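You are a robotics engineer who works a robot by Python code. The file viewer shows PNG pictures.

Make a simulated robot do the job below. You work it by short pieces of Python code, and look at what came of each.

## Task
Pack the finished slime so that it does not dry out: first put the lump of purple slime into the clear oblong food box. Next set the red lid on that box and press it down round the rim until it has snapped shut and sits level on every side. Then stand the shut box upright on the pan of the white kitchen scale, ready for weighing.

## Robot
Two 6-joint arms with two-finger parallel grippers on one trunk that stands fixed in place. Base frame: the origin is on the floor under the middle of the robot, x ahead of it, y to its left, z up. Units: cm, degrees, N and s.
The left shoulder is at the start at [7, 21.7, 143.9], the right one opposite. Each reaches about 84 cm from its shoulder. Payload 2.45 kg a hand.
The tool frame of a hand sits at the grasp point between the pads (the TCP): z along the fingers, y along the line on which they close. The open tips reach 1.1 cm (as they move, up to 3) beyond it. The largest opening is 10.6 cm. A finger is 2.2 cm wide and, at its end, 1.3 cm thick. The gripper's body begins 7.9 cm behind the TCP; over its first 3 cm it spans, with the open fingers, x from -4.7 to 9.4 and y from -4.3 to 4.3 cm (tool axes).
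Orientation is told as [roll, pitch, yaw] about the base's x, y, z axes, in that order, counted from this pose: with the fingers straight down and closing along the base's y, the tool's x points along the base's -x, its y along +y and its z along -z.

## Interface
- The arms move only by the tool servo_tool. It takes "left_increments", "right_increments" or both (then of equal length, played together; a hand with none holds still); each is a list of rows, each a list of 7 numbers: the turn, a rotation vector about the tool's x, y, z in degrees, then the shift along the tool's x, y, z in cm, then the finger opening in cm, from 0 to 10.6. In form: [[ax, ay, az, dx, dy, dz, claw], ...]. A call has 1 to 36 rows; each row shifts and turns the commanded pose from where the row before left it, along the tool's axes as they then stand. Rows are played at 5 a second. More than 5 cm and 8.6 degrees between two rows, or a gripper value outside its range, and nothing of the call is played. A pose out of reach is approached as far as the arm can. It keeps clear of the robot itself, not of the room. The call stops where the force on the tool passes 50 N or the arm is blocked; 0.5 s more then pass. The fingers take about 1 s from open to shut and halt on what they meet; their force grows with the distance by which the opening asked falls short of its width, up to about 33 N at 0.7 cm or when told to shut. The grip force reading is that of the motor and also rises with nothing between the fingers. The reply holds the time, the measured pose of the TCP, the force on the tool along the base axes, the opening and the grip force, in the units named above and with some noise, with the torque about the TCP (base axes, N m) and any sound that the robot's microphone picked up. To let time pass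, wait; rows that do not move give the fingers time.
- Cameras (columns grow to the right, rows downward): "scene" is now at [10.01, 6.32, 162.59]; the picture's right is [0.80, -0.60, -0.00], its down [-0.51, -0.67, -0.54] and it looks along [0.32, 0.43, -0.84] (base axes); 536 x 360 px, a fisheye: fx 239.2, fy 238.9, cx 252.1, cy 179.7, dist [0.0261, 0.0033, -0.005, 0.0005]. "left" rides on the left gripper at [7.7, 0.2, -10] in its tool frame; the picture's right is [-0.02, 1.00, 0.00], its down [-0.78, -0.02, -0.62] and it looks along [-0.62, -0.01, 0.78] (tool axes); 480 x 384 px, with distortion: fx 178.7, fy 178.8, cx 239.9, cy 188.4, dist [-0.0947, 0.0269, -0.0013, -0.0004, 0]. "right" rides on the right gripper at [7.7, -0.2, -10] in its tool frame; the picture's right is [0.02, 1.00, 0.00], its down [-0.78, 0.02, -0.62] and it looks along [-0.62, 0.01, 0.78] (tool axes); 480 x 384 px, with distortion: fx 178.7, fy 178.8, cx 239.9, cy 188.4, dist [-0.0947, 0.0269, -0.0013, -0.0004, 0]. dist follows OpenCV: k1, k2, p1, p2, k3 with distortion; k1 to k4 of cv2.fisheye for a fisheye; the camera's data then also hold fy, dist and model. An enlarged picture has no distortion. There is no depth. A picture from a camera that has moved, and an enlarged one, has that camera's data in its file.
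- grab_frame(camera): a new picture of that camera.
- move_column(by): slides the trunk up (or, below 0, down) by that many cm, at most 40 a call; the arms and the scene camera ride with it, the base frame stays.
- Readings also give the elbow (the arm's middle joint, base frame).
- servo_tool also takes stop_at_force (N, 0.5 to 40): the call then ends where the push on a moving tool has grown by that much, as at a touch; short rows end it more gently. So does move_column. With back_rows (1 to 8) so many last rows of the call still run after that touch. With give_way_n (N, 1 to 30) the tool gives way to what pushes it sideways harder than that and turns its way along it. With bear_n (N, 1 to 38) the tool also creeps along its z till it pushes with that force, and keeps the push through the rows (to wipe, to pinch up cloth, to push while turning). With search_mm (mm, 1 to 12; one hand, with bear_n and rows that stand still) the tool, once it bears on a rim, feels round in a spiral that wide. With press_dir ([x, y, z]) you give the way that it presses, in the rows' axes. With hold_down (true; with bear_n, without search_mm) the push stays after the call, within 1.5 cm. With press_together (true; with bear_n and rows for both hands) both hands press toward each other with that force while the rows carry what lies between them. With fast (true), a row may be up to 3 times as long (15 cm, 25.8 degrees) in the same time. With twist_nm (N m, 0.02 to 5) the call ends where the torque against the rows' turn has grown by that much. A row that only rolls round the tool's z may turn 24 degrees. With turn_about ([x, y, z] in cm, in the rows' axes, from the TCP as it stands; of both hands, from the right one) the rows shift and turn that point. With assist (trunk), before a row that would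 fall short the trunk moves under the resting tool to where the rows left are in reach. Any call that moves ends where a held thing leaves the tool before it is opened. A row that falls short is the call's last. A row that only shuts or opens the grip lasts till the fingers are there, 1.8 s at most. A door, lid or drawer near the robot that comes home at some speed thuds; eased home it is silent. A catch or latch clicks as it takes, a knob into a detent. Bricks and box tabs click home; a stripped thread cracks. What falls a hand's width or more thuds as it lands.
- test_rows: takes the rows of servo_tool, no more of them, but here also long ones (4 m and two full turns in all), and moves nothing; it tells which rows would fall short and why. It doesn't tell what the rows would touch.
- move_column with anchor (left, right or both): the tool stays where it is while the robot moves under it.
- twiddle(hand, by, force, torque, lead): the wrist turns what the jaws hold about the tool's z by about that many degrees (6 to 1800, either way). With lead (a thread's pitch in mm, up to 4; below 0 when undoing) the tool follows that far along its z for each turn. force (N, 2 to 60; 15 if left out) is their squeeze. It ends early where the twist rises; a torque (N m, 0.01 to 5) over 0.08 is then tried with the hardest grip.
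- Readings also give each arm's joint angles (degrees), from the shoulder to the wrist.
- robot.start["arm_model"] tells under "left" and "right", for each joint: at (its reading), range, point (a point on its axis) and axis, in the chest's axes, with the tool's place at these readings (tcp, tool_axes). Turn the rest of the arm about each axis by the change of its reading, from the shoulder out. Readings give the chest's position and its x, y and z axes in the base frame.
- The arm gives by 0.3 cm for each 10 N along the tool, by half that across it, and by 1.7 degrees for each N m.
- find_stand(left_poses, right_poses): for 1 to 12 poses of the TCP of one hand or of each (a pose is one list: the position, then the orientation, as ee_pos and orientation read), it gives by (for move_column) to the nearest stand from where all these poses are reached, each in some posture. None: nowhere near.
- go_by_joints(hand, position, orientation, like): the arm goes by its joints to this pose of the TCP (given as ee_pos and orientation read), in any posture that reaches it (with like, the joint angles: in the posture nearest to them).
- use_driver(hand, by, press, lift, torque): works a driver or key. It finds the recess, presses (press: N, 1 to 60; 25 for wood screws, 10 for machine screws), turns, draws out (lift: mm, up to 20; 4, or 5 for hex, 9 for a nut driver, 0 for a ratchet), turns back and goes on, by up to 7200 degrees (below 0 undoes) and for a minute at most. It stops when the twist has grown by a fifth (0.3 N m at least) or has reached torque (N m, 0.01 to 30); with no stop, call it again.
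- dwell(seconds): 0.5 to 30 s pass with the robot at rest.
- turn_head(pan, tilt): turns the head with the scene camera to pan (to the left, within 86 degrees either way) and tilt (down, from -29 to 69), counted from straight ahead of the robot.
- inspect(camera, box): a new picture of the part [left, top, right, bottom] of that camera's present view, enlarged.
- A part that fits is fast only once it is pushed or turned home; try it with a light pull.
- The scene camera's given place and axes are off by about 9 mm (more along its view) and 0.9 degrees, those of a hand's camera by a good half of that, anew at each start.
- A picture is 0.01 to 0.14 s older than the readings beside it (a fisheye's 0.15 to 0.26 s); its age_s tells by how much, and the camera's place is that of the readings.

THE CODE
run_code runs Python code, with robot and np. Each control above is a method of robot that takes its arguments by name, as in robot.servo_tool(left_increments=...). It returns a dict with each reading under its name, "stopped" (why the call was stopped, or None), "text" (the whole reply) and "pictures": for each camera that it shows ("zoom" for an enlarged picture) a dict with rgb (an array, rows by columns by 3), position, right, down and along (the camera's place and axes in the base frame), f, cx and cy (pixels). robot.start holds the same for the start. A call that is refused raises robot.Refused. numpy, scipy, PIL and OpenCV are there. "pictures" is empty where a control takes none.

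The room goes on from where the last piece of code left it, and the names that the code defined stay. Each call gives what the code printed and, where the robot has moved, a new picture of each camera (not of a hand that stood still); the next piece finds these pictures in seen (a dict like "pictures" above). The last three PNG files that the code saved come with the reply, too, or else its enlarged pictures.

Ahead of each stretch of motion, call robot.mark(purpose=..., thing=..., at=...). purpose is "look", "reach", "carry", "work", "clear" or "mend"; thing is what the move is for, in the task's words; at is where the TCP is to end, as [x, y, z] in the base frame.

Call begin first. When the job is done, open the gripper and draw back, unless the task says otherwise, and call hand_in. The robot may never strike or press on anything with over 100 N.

Request:
begin()

```text
The code runs in /workdir/runs/start0.
t: 0.0
left_ee_pos: [37.56, 47.46, 103.21]
left_orientation: [0.0, 0.1, 0.0]
left_force: [0.8, 1.4, -0.4]
left_moment: [-0.01, -0.04, 0.02]
left_width: 10.6
left_finger_force: 0.1
left_joint angles: [-22.4, 77.3, 0.0, 101.4, 73.1, -70.5, 11.8]
left_elbow: [7.12, 50.81, 136.42]
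right_ee_pos: [53.15, -21.67, 102.63]
right_orientation: [-0.1, 0.1, 0.0]
right_force: [-0.6, -0.2, 0.3]
right_moment: [-0.03, 0.01, -0.04]
right_width: 10.6
right_finger_force: 0.0
right_joint angles: [22.8, 0.0, 0.0, 84.7, 0.0, -107.4, 0.0]
right_elbow: [21.12, -21.64, 117.51]
trunk travel left (down, up): [-91.1, 2.9]
chest position: [0.32, 0.16, 143.84]
chest axes: [[1.0, 0.0, -0.0025], [0.0, 1.0, -0.0013], [0.0025, 0.0013, 1.0]]
head pan, tilt: [53.0, 57.3]
at 0 s; pictures: scene, right, left
```

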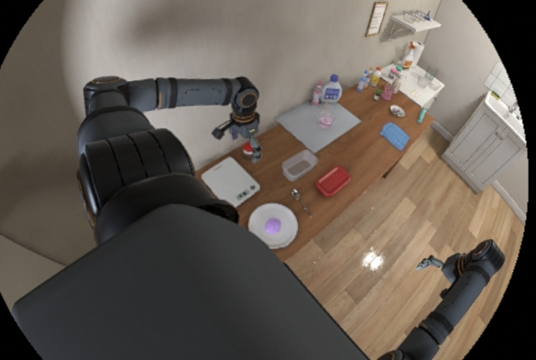

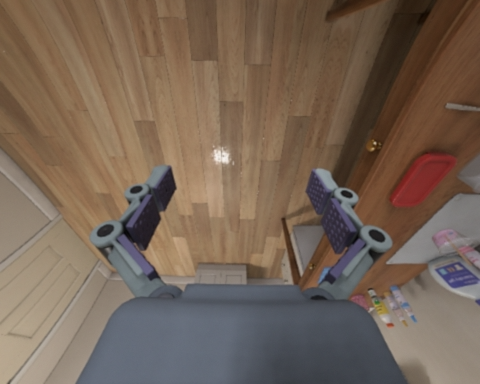

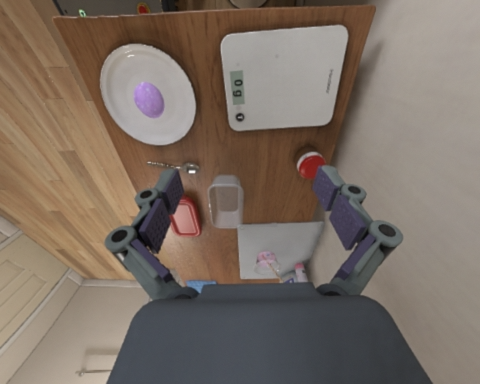

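```python
import json
S=robot.start
print({k:(v if k!='pictures' else None) for k,v in S.items()})
for c,p in S['pictures'].items():
    print(c,{k:(v if k!='rgb' else v.shape) for k,v in p.items()})
r=robot.inspect(camera='scene',box=[190,110,370,260])
print(r['text'])
r=robot.inspect(camera='left',box=[90,20,250,180])
r=robot.inspect(camera='left',box=[140,150,280,250])
```

```text
{'stopped': None, 'text': 't: 0.0\nleft_ee_pos: [37.56, 47.46, 103.21]\nleft_orientation: [0.0, 0.1, 0.0]\nleft_force: [0.8, 1.4, -0.4]\nleft_moment: [-0.01, -0.04, 0.02]\nleft_width: 10.6\nleft_finger_force: 0.1\nleft_joint angles: [-22.4, 77.3, 0.0, 101.4, 73.1, -70.5, 11.8]\nleft_elbow: [7.12, 50.81, 136.42]\nright_ee_pos: [53.15, -21.67, 102.63]\nright_orientation: [-0.1, 0.1, 0.0]\nright_force: [-0.6, -0.2, 0.3]\nright_moment: [-0.03, 0.01, -0.04]\nright_width: 10.6\nright_finger_force: 0.0\nright_joint angles: [22.8, 0.0, 0.0, 84.7, 0.0, -107.4, 0.0]\nright_elbow: [21.12, -21.64, 117.51]\ntrunk travel left (down, up): [-91.1, 2.9]\nchest position: [0.32, 0.16, 143.84]\nchest axes: [[1.0, 0.0, -0.0025], [0.0, 1.0, -0.0013], [0.0025, 0.0013, 1.0]]\nhead pan, tilt: [53.0, 57.3]', 't': 0.0, 'left_ee_pos': [37.56, 47.46, 103.21], 'left_orientation': [0.0, 0.1, 0.0], 'left_force': [0.8, 1.4, -0.4], 'left_moment': [-0.01, -0.04, 0.02], 'left_width': 10.6, 'left_finger_force': 0.1, 'left_joint angles': [-22.4, 77.3, 0.0, 101.4, 73.1, -70.5, 11.8], 'left_elbow': [7.12, 50.81, 136.42], 'right_ee_pos': [53.15, -21.67, 102.63], 'right_orientation': [-0.1, 0.1, 0.0], 'right_force': [-0.6, -0.2, 0.3], 'right_moment': [-0.03, 0.01, -0.04], 'right_width': 10.6, 'right_finger_force': 0.0, 'right_joint angles': [22.8, 0.0, 0.0, 84.7, 0.0, -107.4, 0.0], 'right_elbow': [21.12, -21.64, 117.51], 'trunk travel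 left (down, up)': [-91.1, 2.9], 'chest position': [0.32, 0.16, 143.84], 'chest axes': [[1.0, 0.0, -0.0025], [0.0, 1.0, -0.0013], [0.0025, 0.0013, 1.0]], 'head pan, tilt': [53.0, 57.3], 'pictures': None, 'arm_model': {'left': {'at': [-22.38, 77.32, 0.0, 101.41, 73.09, -70.48, 11.76], 'range': [[-66.0, 170.0], [-23.0, 147.0], [0.0, 0.0], [2.0, 144.0], [-164.0, 164.0], [-115.0, 55.0], [-172.0, 172.0]], 'point': [[6.64, 14.58, 0.08], [6.64, 21.48, 0.09], [5.9, 30.2, -1.71], [6.91, 50.53, -7.04], [16.74, 51.37, -11.26], [36.99, 47.15, -18.52], [37.01, 47.16, -24.02]], 'axis': [[0.0, -1.0, -0.0013], [0.9256, 0.0005, -0.3784], [0.0, 0.0, 0.0], [-0.3692, -0.2183, -0.9034], [-0.9238, 0.1925, 0.331], [-0.2046, -0.9788, -0.0019], [-0.0036, -0.0012, 1.0]], 'slides': [False, False, False, False, False, False, False], 'tcp': [37.07, 47.18, -40.22], 'tool_axes': [[-1.0, 0.0008, -0.0036], [0.0008, 1.0, 0.0012], [0.0036, 0.0012, -1.0]]}, 'right': {'at': [22.79, 0.03, 0.0, 84.72, 0.03, -107.42, 0.0], 'range': [[-66.0, 170.0], [-23.0, 147.0], [0.0, 0.0], [2.0, 144.0], [-164.0, 164.0], [-115.0, 55.0], [-172.0, 172.0]], 'point': [[6.64, -14.95, 0.04], [6.64, -21.85, 0.03], [10.12, -21.85, -8.19], [20.96, -21.83, -26.22], [31.69, -21.84, -25.91], [52.58, -21.84, -19.27], [52.6, -21.84, -24.77]], 'axis': [[0.0, -1.0, -0.0013], [-0.921, 0.0005, -0.3896], [0.0, 0.0, 0.0], [-0.0002, -1.0, -0.0008], [0.9529, -0.0004, 0.3032], [0.0, -1.0, -0.0014], [0.0039, 0.0014, -1.0]], 'slides': [False, False, False, False, False, False, False], 'tcp': [52.67, -21.81, -40.97], 'tool_axes': [[-1.0, 0.0, -0.0039], [0.0, 1.0, 0.0014], [0.0039, 0.0014, -1.0]]}}}
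scene {'position': array([ 10.01,   6.32, 162.59]), 'right': array([ 0.7989, -0.6015, -0.0012]), 'down': array([-0.5075, -0.673 , -0.538 ]), 'along': array([ 0.3228,  0.4304, -0.8429]), 'f': 239.2, 'cx': 252.1, 'cy': 179.7, 'fy': 238.9, 'dist': array([ 0.0261,  0.0033, -0.005 ,  0.0005]), 'model': 'fisheye', 'age_s': 0.236, 'rgb': (360, 536, 3)}
right {'position': array([ 45.42, -21.75, 112.72]), 'right': array([-2.170e-02,  9.998e-01, -6.000e-04]), 'down': array([0.7838, 0.0174, 0.6209]), 'along': array([ 0.6208,  0.0129, -0.7839]), 'f': 178.7, 'cx': 239.9, 'cy': 188.4, 'fy': 178.8, 'dist': array([-0.0947,  0.0269, -0.0013, -0.0004,  0.    ]), 'model': 'radial', 'age_s': 0.028, 'rgb': (384, 480, 3)}
left {'position': array([ 29.97,  47.64, 113.3 ]), 'right': array([ 2.180e-02,  9.997e-01, -7.000e-04]), 'down': array([ 0.7839, -0.0166,  0.6206]), 'along': array([ 0.6206, -0.014 , -0.784 ]), 'f': 178.7, 'cx': 239.9, 'cy': 188.4, 'fy': 178.8, 'dist': array([-0.0947,  0.0269, -0.0013, -0.0004,  0.    ]), 'model': 'radial', 'age_s': 0.028, 'rgb': (384, 480, 3)}
2.70 times; it has an f, cx and cy of its own
at 0 s; pictures: 002_zoom.png, 003_zoom.png, 004_zoom.png
```

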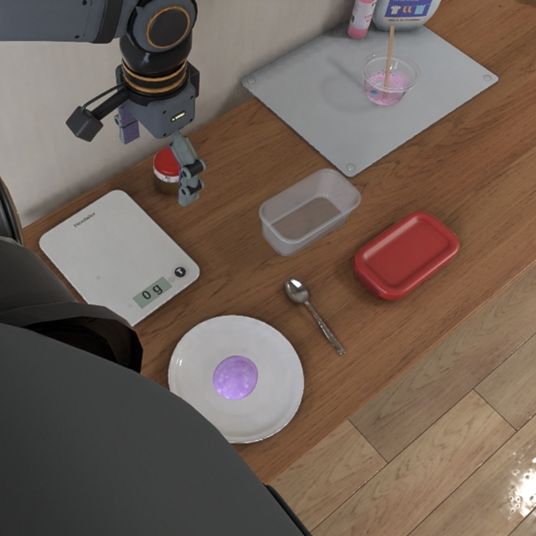

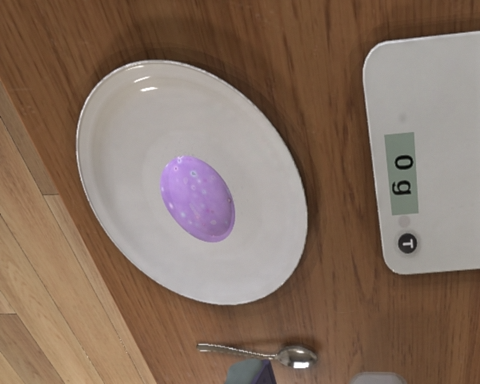

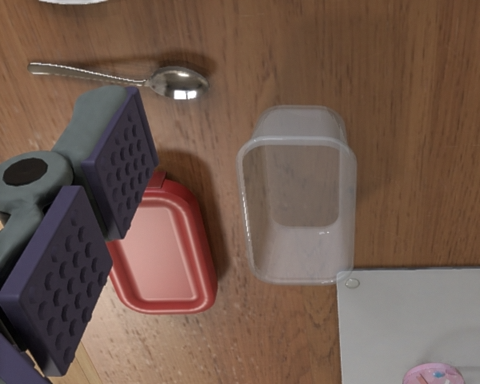

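```python
import cv2
from PIL import Image, ImageDraw
from scipy.spatial.transform import Rotation as Rot
np.set_printoptions(precision=2,suppress=True,linewidth=150)
def Kof(p): return np.array([[p['f'],0,p['cx']],[0,p.get('fy',p['f']),p['cy']],[0,0,1.]])
def Rof(p): return np.array([p['right'],p['down'],p['along']],float)
def ray(p,uv):
    uv=np.array(uv,float).reshape(-1,1,2)
    d=p.get('dist',None); m=p.get('model',None)
    if d is None or not np.any(d): n=(uv.reshape(-1,2)-[p['cx'],p['cy']])/[p['f'],p.get('fy',p['f'])]
    elif m=='fisheye': n=cv2.fisheye.undistortPoints(uv,Kof(p),np.array(d,float)).reshape(-1,2)
    else: n=cv2.undistortPointsIter(uv,Kof(p),np.array(d,float),None,None,(3,100,1e-8)).reshape(-1,2)
    v=np.c_[n,np.ones(len(n))]@Rof(p)
    return v/np.linalg.norm(v,axis=1,keepdims=True)
def onz(p,uv,z):
    v=ray(p,uv); o=np.array(p['position'],float)
    return o+v*((z-o[2])/v[:,2])[:,None]
def proj(p,P):
    P=np.array(P,float).reshape(-1,3); c=(P-p['position'])@Rof(p).T
    d=p.get('dist',None); m=p.get('model',None)
    if d is None or not np.any(d): return c[:,:2]/c[:,2:]*[p['f'],p.get('fy',p['f'])]+[p['cx'],p['cy']]
    if m=='fisheye': return cv2.fisheye.projectPoints(c.reshape(-1,1,3),np.zeros(3),np.zeros(3),Kof(p),np.array(d,float))[0].reshape(-1,2)
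    return cv2.projectPoints(c.reshape(-1,1,3),np.zeros(3),np.zeros(3),Kof(p),np.array(d,float))[0].reshape(-1,2)
def tri(obs):
    A=np.zeros((3,3));b=np.zeros(3);L=[]
    for p,uv in obs:
        v=ray(p,uv)[0];o=np.array(p['position'],float);M=np.eye(3)-np.outer(v,v);A+=M;b+=M@o;L.append((M,o))
    X=np.linalg.solve(A,b)
    return X,[round(float(np.linalg.norm(M@(X-o))),2) for M,o in L]
def zoom(cam,box):
    return robot.inspect(camera=cam,box=box)['pictures']['zoom']
def save(p,name,scale=1,pts=None,lines=None):
    im=Image.fromarray(np.array(p['rgb'],np.uint8))
    if scale!=1: im=im.resize((int(im.width*scale),int(im.height*scale)),Image.BICUBIC)
    d=ImageDraw.Draw(im)
    if pts is not None:
        for u,v in (proj(p,pts)+.5)*scale-.5: d.ellipse([u-2,v-2,u+2,v+2],outline=(0,255,0))
    if lines is not None:
        for ln in lines: d.line([tuple(q) for q in (proj(p,ln)+.5)*scale-.5],fill=(0,255,0))
    im.save(name)
Z={}
Z['s_box']=zoom('scene',[270,135,360,205])
Z['s_plate']=zoom('scene',[240,190,310,260])
Z['s_scale']=zoom('scene',[195,145,270,215])
Z['l_box']=zoom('left',[165,160,255,245])
Z['l_plate']=zoom('left',[95,35,205,155])
Z['l_scale']=zoom('left',[210,15,360,140])
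Z['r_lid']=zoom('right',[380,140,470,220])
for k,p in Z.items(): print(k,{a:(b if a!='rgb' else b.shape) for a,b in p.items()})
save(Z['s_box'],'a.png',2);save(Z['l_box'],'b.png',2);save(Z['r_lid'],'c.png',2)
```

```text
s_box {'position': array([ 10.01,   6.32, 162.59]), 'right': array([ 0.8, -0.6, -0. ]), 'down': array([-0.51, -0.67, -0.54]), 'along': array([ 0.32,  0.43, -0.84]), 'f': 1299.5, 'cx': -97.4, 'cy': 325.4, 'age_s': 0.236, 'rgb': (536, 536, 3)}
s_plate {'position': array([ 10.01,   6.32, 162.59]), 'right': array([ 0.8, -0.6, -0. ]), 'down': array([-0.51, -0.67, -0.54]), 'along': array([ 0.32,  0.43, -0.84]), 'f': 1717.3, 'cx': 93.3, 'cy': -74.0, 'age_s': 0.236, 'rgb': (536, 536, 3)}
s_scale {'position': array([ 10.01,   6.32, 162.59]), 'right': array([ 0.8, -0.6, -0. ]), 'down': array([-0.51, -0.67, -0.54]), 'along': array([ 0.32,  0.43, -0.84]), 'f': 1674.5, 'cx': 409.6, 'cy': 265.6, 'age_s': 0.236, 'rgb': (536, 536, 3)}
l_box {'position': array([ 29.97,  47.64, 113.3 ]), 'right': array([ 0.02,  1.  , -0.  ]), 'down': array([ 0.78, -0.02,  0.62]), 'along': array([ 0.62, -0.01, -0.78]), 'f': 789.3, 'cx': 375.9, 'cy': 127.1, 'age_s': 0.028, 'rgb': (384, 480, 3)}
l_plate {'position': array([ 29.97,  47.64, 113.3 ]), 'right': array([ 0.02,  1.  , -0.  ]), 'down': array([ 0.78, -0.02,  0.62]), 'along': array([ 0.62, -0.01, -0.78]), 'f': 517.4, 'cx': 518.5, 'cy': 481.2, 'age_s': 0.028, 'rgb': (384, 480, 3)}
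l_scale {'position': array([ 29.97,  47.64, 113.3 ]), 'right': array([ 0.02,  1.  , -0.  ]), 'down': array([ 0.78, -0.02,  0.62]), 'along': array([ 0.62, -0.01, -0.78]), 'f': 492.6, 'cx': 103.9, 'cy': 518.3, 'age_s': 0.028, 'rgb': (384, 480, 3)}
r_lid {'position': array([ 45.42, -21.75, 112.72]), 'right': array([-0.02,  1.  , -0.  ]), 'down': array([0.78, 0.02, 0.62]), 'along': array([ 0.62,  0.01, -0.78]), 'f': 787.6, 'cx': -639.5, 'cy': 229.9, 'age_s': 0.028, 'rgb': (384, 480, 3)}
at 0 s; pictures: a.png, b.png, c.png
```

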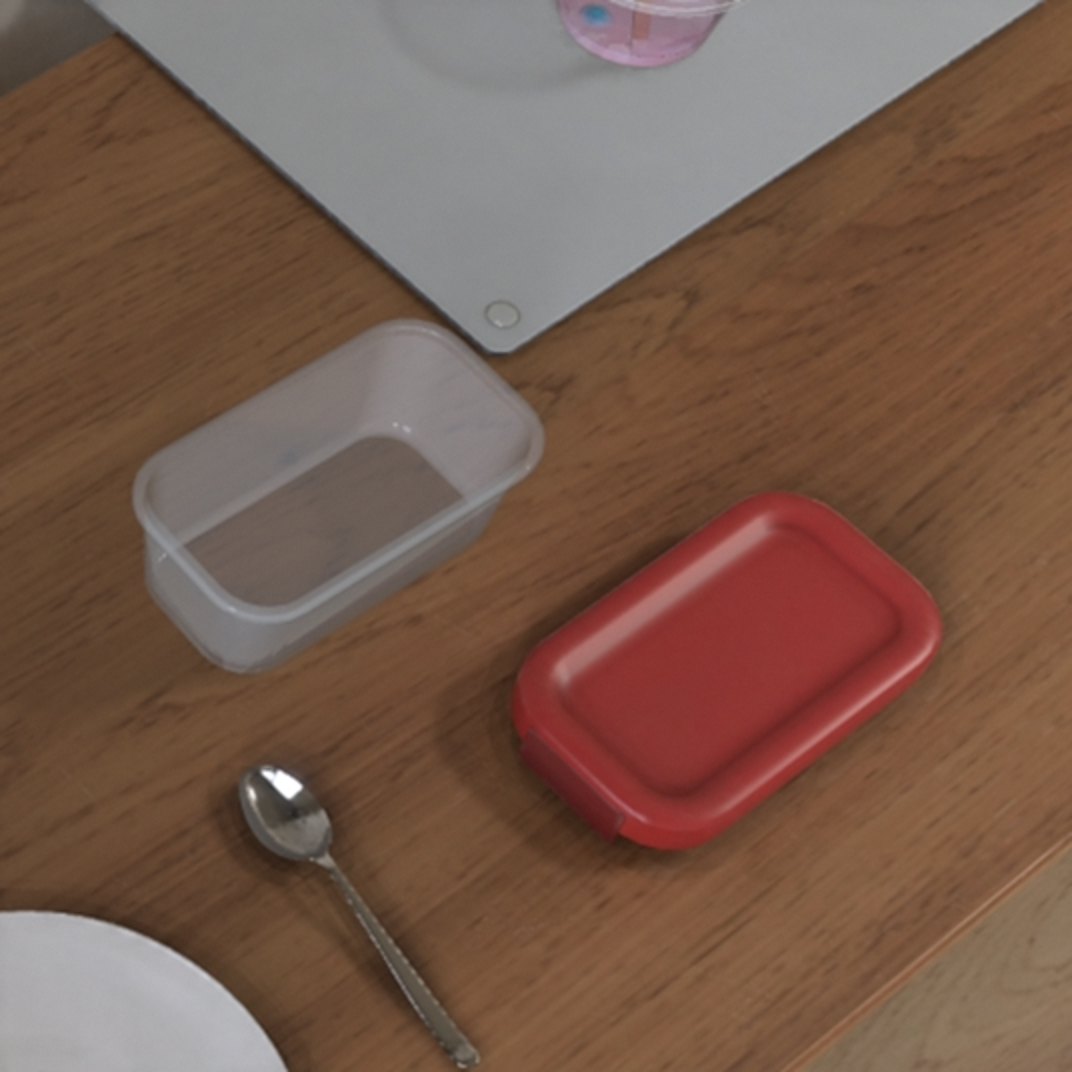

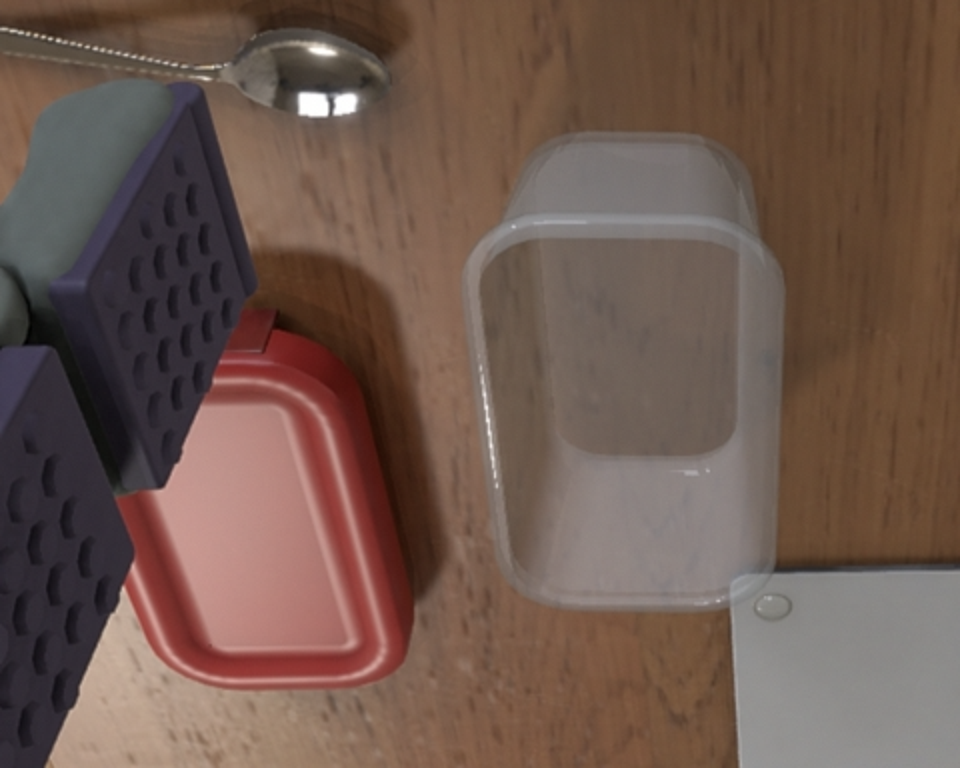

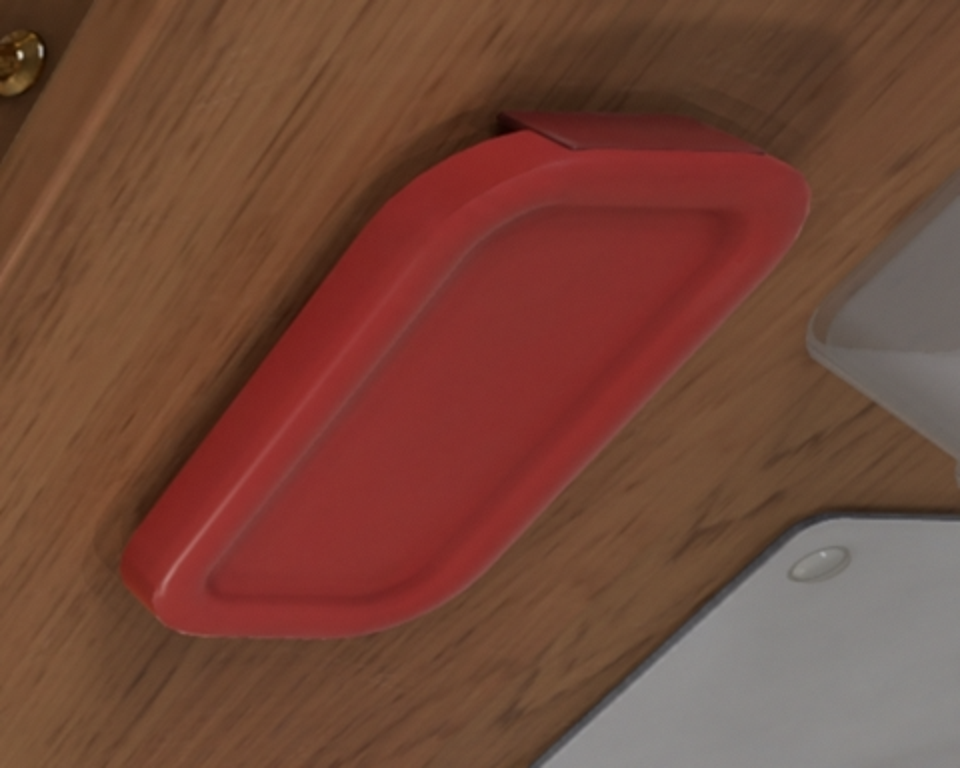

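```python
h=lambda u,v:((u+.5)/2-.5,(v+.5)/2-.5)
print('mat button',tri([(Z['s_box'],h(502,314)),(Z['l_box'],h(772,606)),(Z['r_lid'],h(819,564))]))
print('mat button l,r',tri([(Z['l_box'],h(772,606)),(Z['r_lid'],h(819,564))]))
print('mat button l,s',tri([(Z['l_box'],h(772,606)),(Z['s_box'],h(502,314))]))
print('tab top +y',tri([(Z['s_box'],h(534,729)),(Z['l_box'],h(264,351)),(Z['r_lid'],h(765,154))]))
print('tab top -y',tri([(Z['s_box'],h(624,818)),(Z['r_lid'],h(577,149))]))
print('spoon neck',tri([(Z['s_box'],h(320,856)),(Z['l_box'],h(222,72))]))
save(Z['s_plate'],'a.png',2);save(Z['l_plate'],'b.png',2);save(Z['s_scale'],'c.png',2)
```

```text
mat button (array([78.48, 47.2 , 74.34]), [0.34, 0.36, 0.22])
mat button l,r (array([78.34, 47.35, 74.32]), [0.23, 0.23])
mat button l,s (array([79.48, 47.39, 73.25]), [0.14, 0.14])
tab top +y (array([63.4 , 31.07, 75.88]), [0.43, 0.3, 0.24])
tab top -y (array([63.08, 25.71, 76.49]), [0.07, 0.07])
spoon neck (array([53.66, 31.94, 74.7 ]), [0.1, 0.1])
at 0 s; pictures: a.png, b.png, c.png
```

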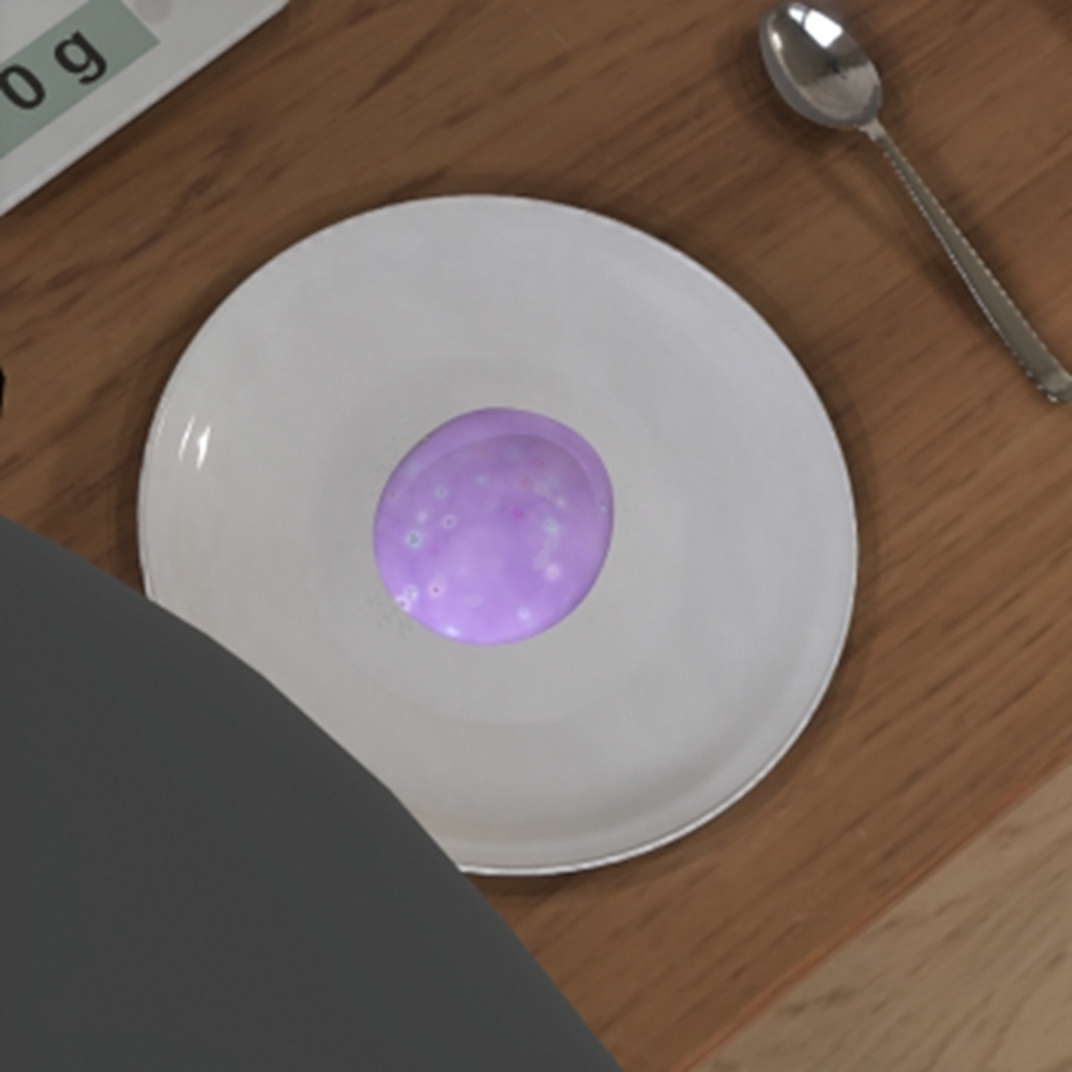

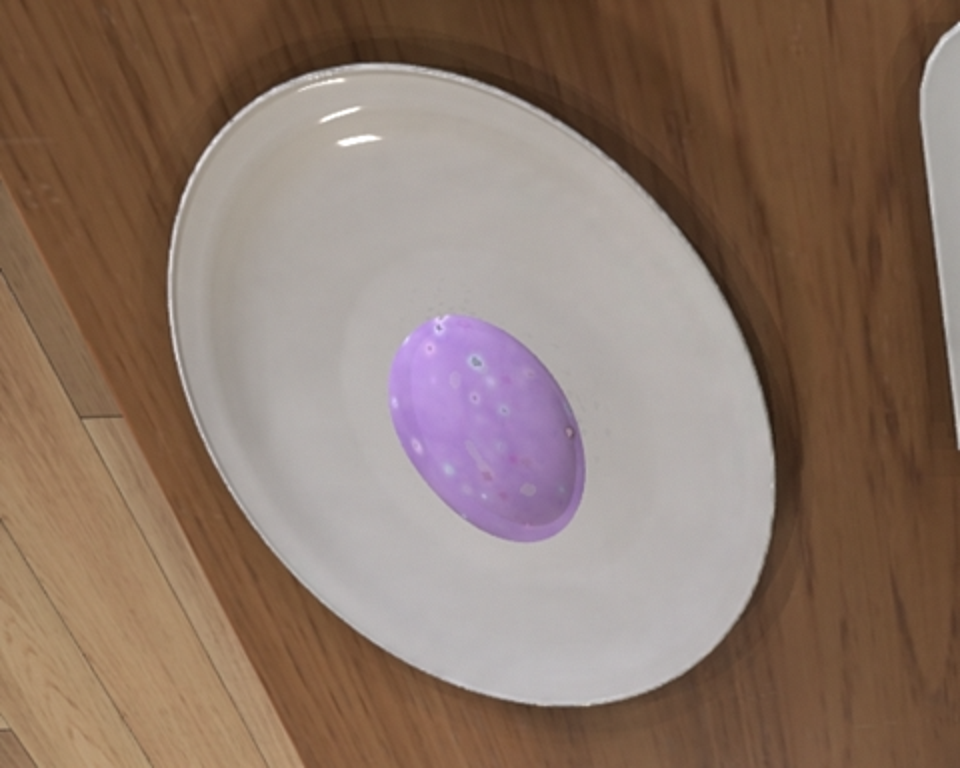

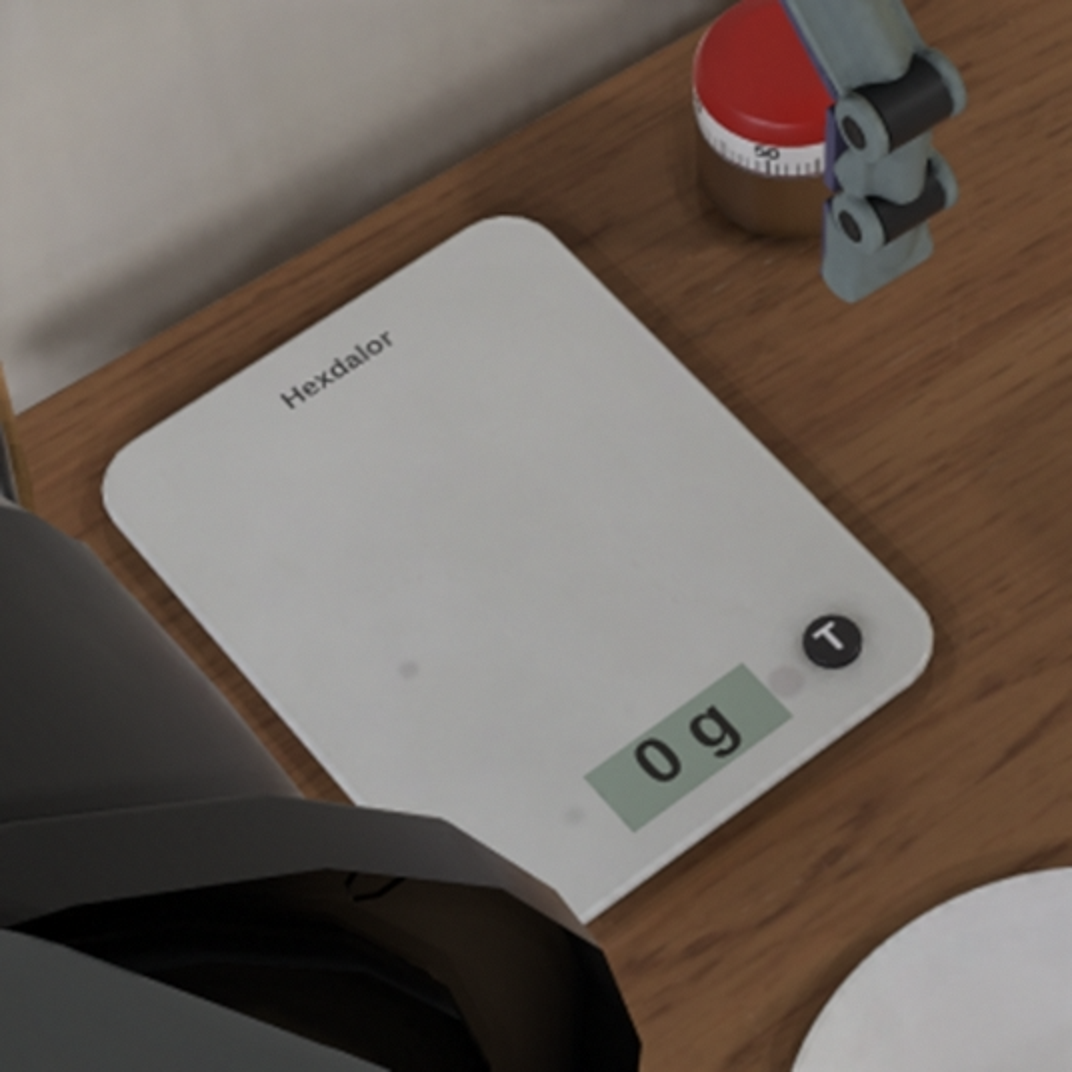

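```python
for n,a,b in [('grey',(414,539),(476,361)),('pink',(449,521),(475,398)),('blue',(441,492),(504,410)),('lb',(550,526),(449,469)),('p2',(435,590),(429,348)),('ctr',(493,526),(487,428))]:
    print(n,tri([(Z['s_plate'],h(*a)),(Z['l_plate'],h(*b))]))
def ortho(p,z,x0,x1,y0,y1,s=12,grid=5):
    xs=np.arange(x1,x0,-1/s);ys=np.arange(y1,y0,-1/s)
    X,Y=np.meshgrid(xs,ys,indexing='ij')
    uv=proj(p,np.c_[X.ravel(),Y.ravel(),np.full(X.size,z)]).astype(np.float32).reshape(X.shape+(2,))
    im=cv2.remap(np.array(p['rgb'],np.uint8),uv[...,0],uv[...,1],cv2.INTER_CUBIC)
    im=Image.fromarray(im);d=ImageDraw.Draw(im,'RGBA')
    if grid:
      for x in np.arange(np.ceil(x0/grid)*grid,x1,grid):
        d.line([(0,(x1-x)*s),(im.width,(x1-x)*s)],fill=(0,255,255,70));d.text((0,(x1-x)*s),f'{x:g}',fill=(255,255,0))
      for y in np.arange(np.ceil(y0/grid)*grid,y1,grid):
        d.line([((y1-y)*s,0),((y1-y)*s,im.height)],fill=(0,255,255,70));d.text(((y1-y)*s,0),f'{y:g}',fill=(255,255,0))
    return im
def side(ims,name):
    W=sum(i.width for i in ims);H=max(i.height for i in ims);o=Image.new('RGB',(W,H));x=0
    for i in ims:o.paste(i,(x,0));x+=i.width
    o.save(name)
P0=S['pictures']
side([ortho(P0['left'],75.5,15,90,10,75,10),ortho(P0['scene'],75.5,15,90,10,75,10)],'a.png')
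save(Z['l_scale'],'b.png',2)
```

```text
grey (array([35.01, 29.71, 75.8 ]), [0.03, 0.03])
pink (array([35.99, 29.46, 76.1 ]), [0.03, 0.03])
blue (array([36.36, 30.24, 76.04]), [0.02, 0.02])
lb (array([38.08, 27.77, 75.97]), [0.02, 0.02])
p2 (array([34.62, 28.31, 75.68]), [0.01, 0.01])
ctr (array([37.13, 28.96, 74.94]), [0.08, 0.08])
at 0 s; pictures: a.png, b.png
```

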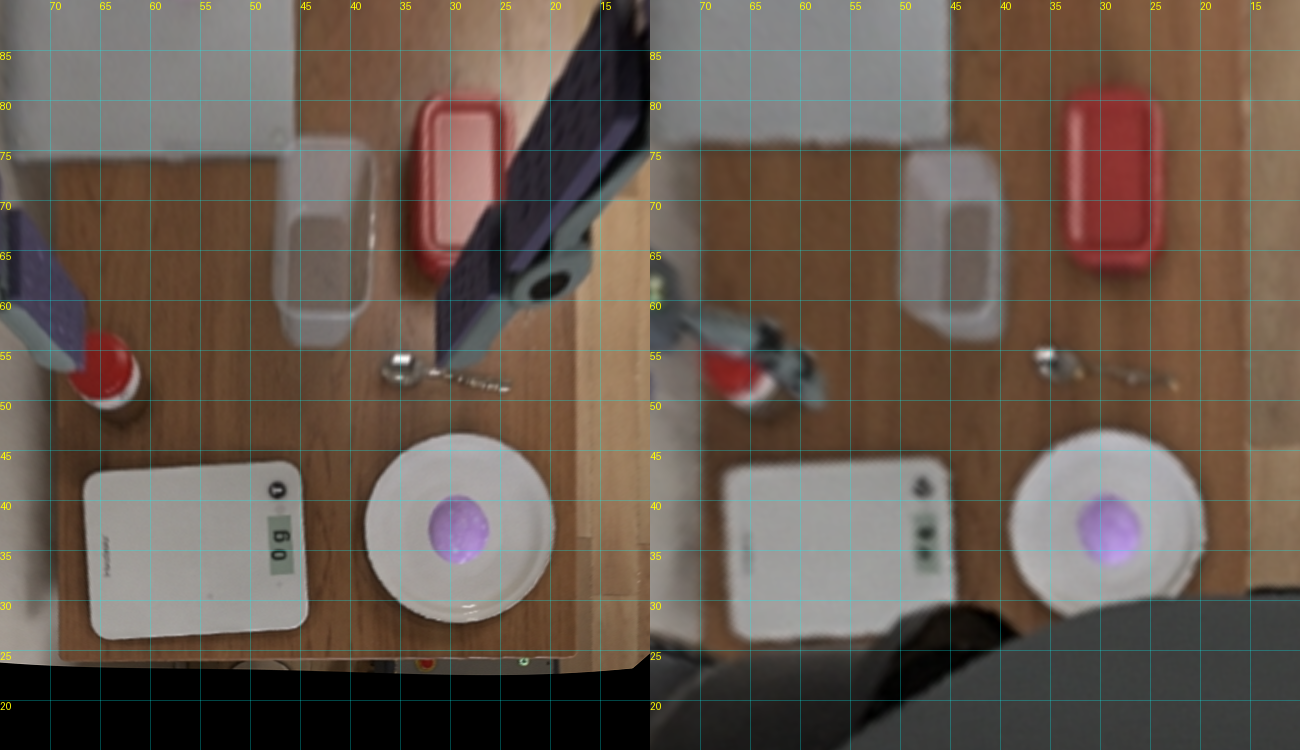

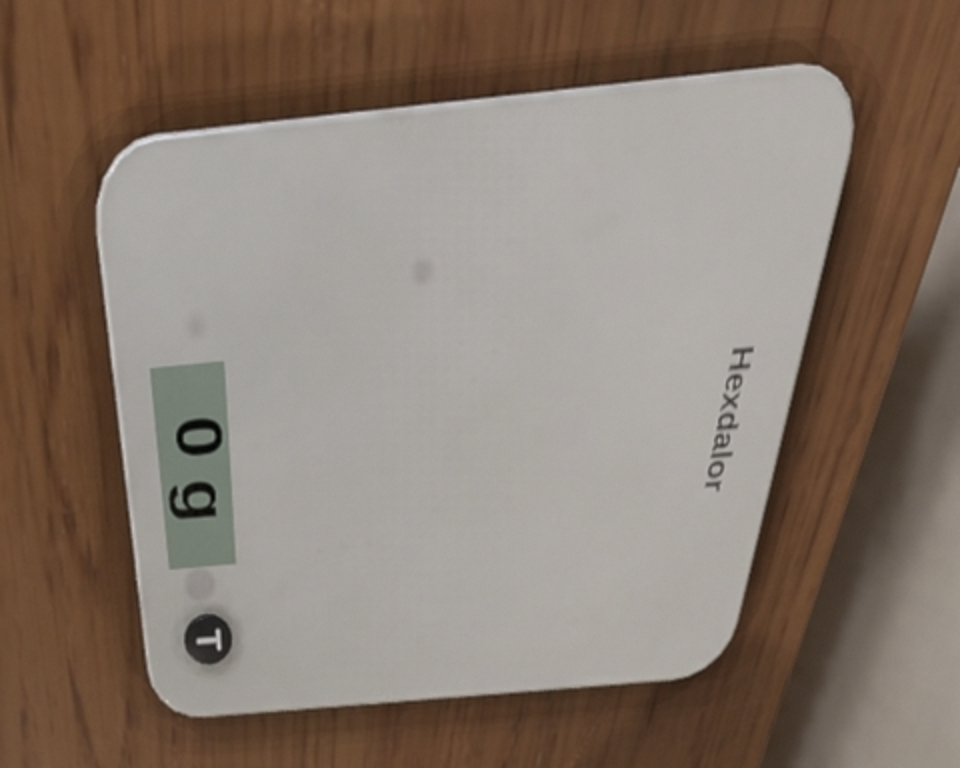

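```python
for n,a,b in [('disp1',(584,776),(224,361)),('disp2',(635,832),(150,368)),('disp3',(793,715),(169,569)),('disp4',(744,663),(236,563)),('spot',(408,669),(422,271)),('T',(832,641),(208,639)),('H',(290,399),(742,353)),('r',(387,338),(713,487))]:
    print(n,tri([(Z['s_scale'],h(*a)),(Z['l_scale'],h(*b))]))
Z['l_box2']=zoom('left',[200,168,255,235])
Z['s_box2']=zoom('scene',[278,145,324,187])
Z['s_lid2']=zoom('scene',[311,160,356,202])
save(Z['l_box2'],'a.png',2.5);save(Z['s_box2'],'b.png',2);save(Z['s_lid2'],'c.png',2)
for yaw in (90,-90):
    print(robot.find_stand(left_poses=[[37,29,75.5,0,0,yaw],[63,43,77,0,0,yaw],[71,28.5,75.5,0,0,0],[63,43,80,0,0,0],[35,57,81,0,0,0],[35,57,95,0,0,0],[37,29,92,0,0,yaw]])['text'])
```

```text
disp1 (array([32.58, 48.04, 75.75]), [0.03, 0.03])
disp2 (array([32.73, 45.69, 75.62]), [0.05, 0.05])
disp3 (array([38.68, 46.02, 75.67]), [0.09, 0.09])
disp4 (array([38.58, 48.39, 75.59]), [0.11, 0.11])
spot (array([30.41, 53.99, 76.1 ]), [0.02, 0.02])
T (array([41.13, 47.35, 75.68]), [0.11, 0.11])
H (array([32.55, 63.68, 77.21]), [0.05, 0.05])
r (array([36.14, 63.75, 77.39]), [0.01, 0.01])
by: None
by: None
at 0 s; pictures: scene, a.png, b.png, c.png
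```

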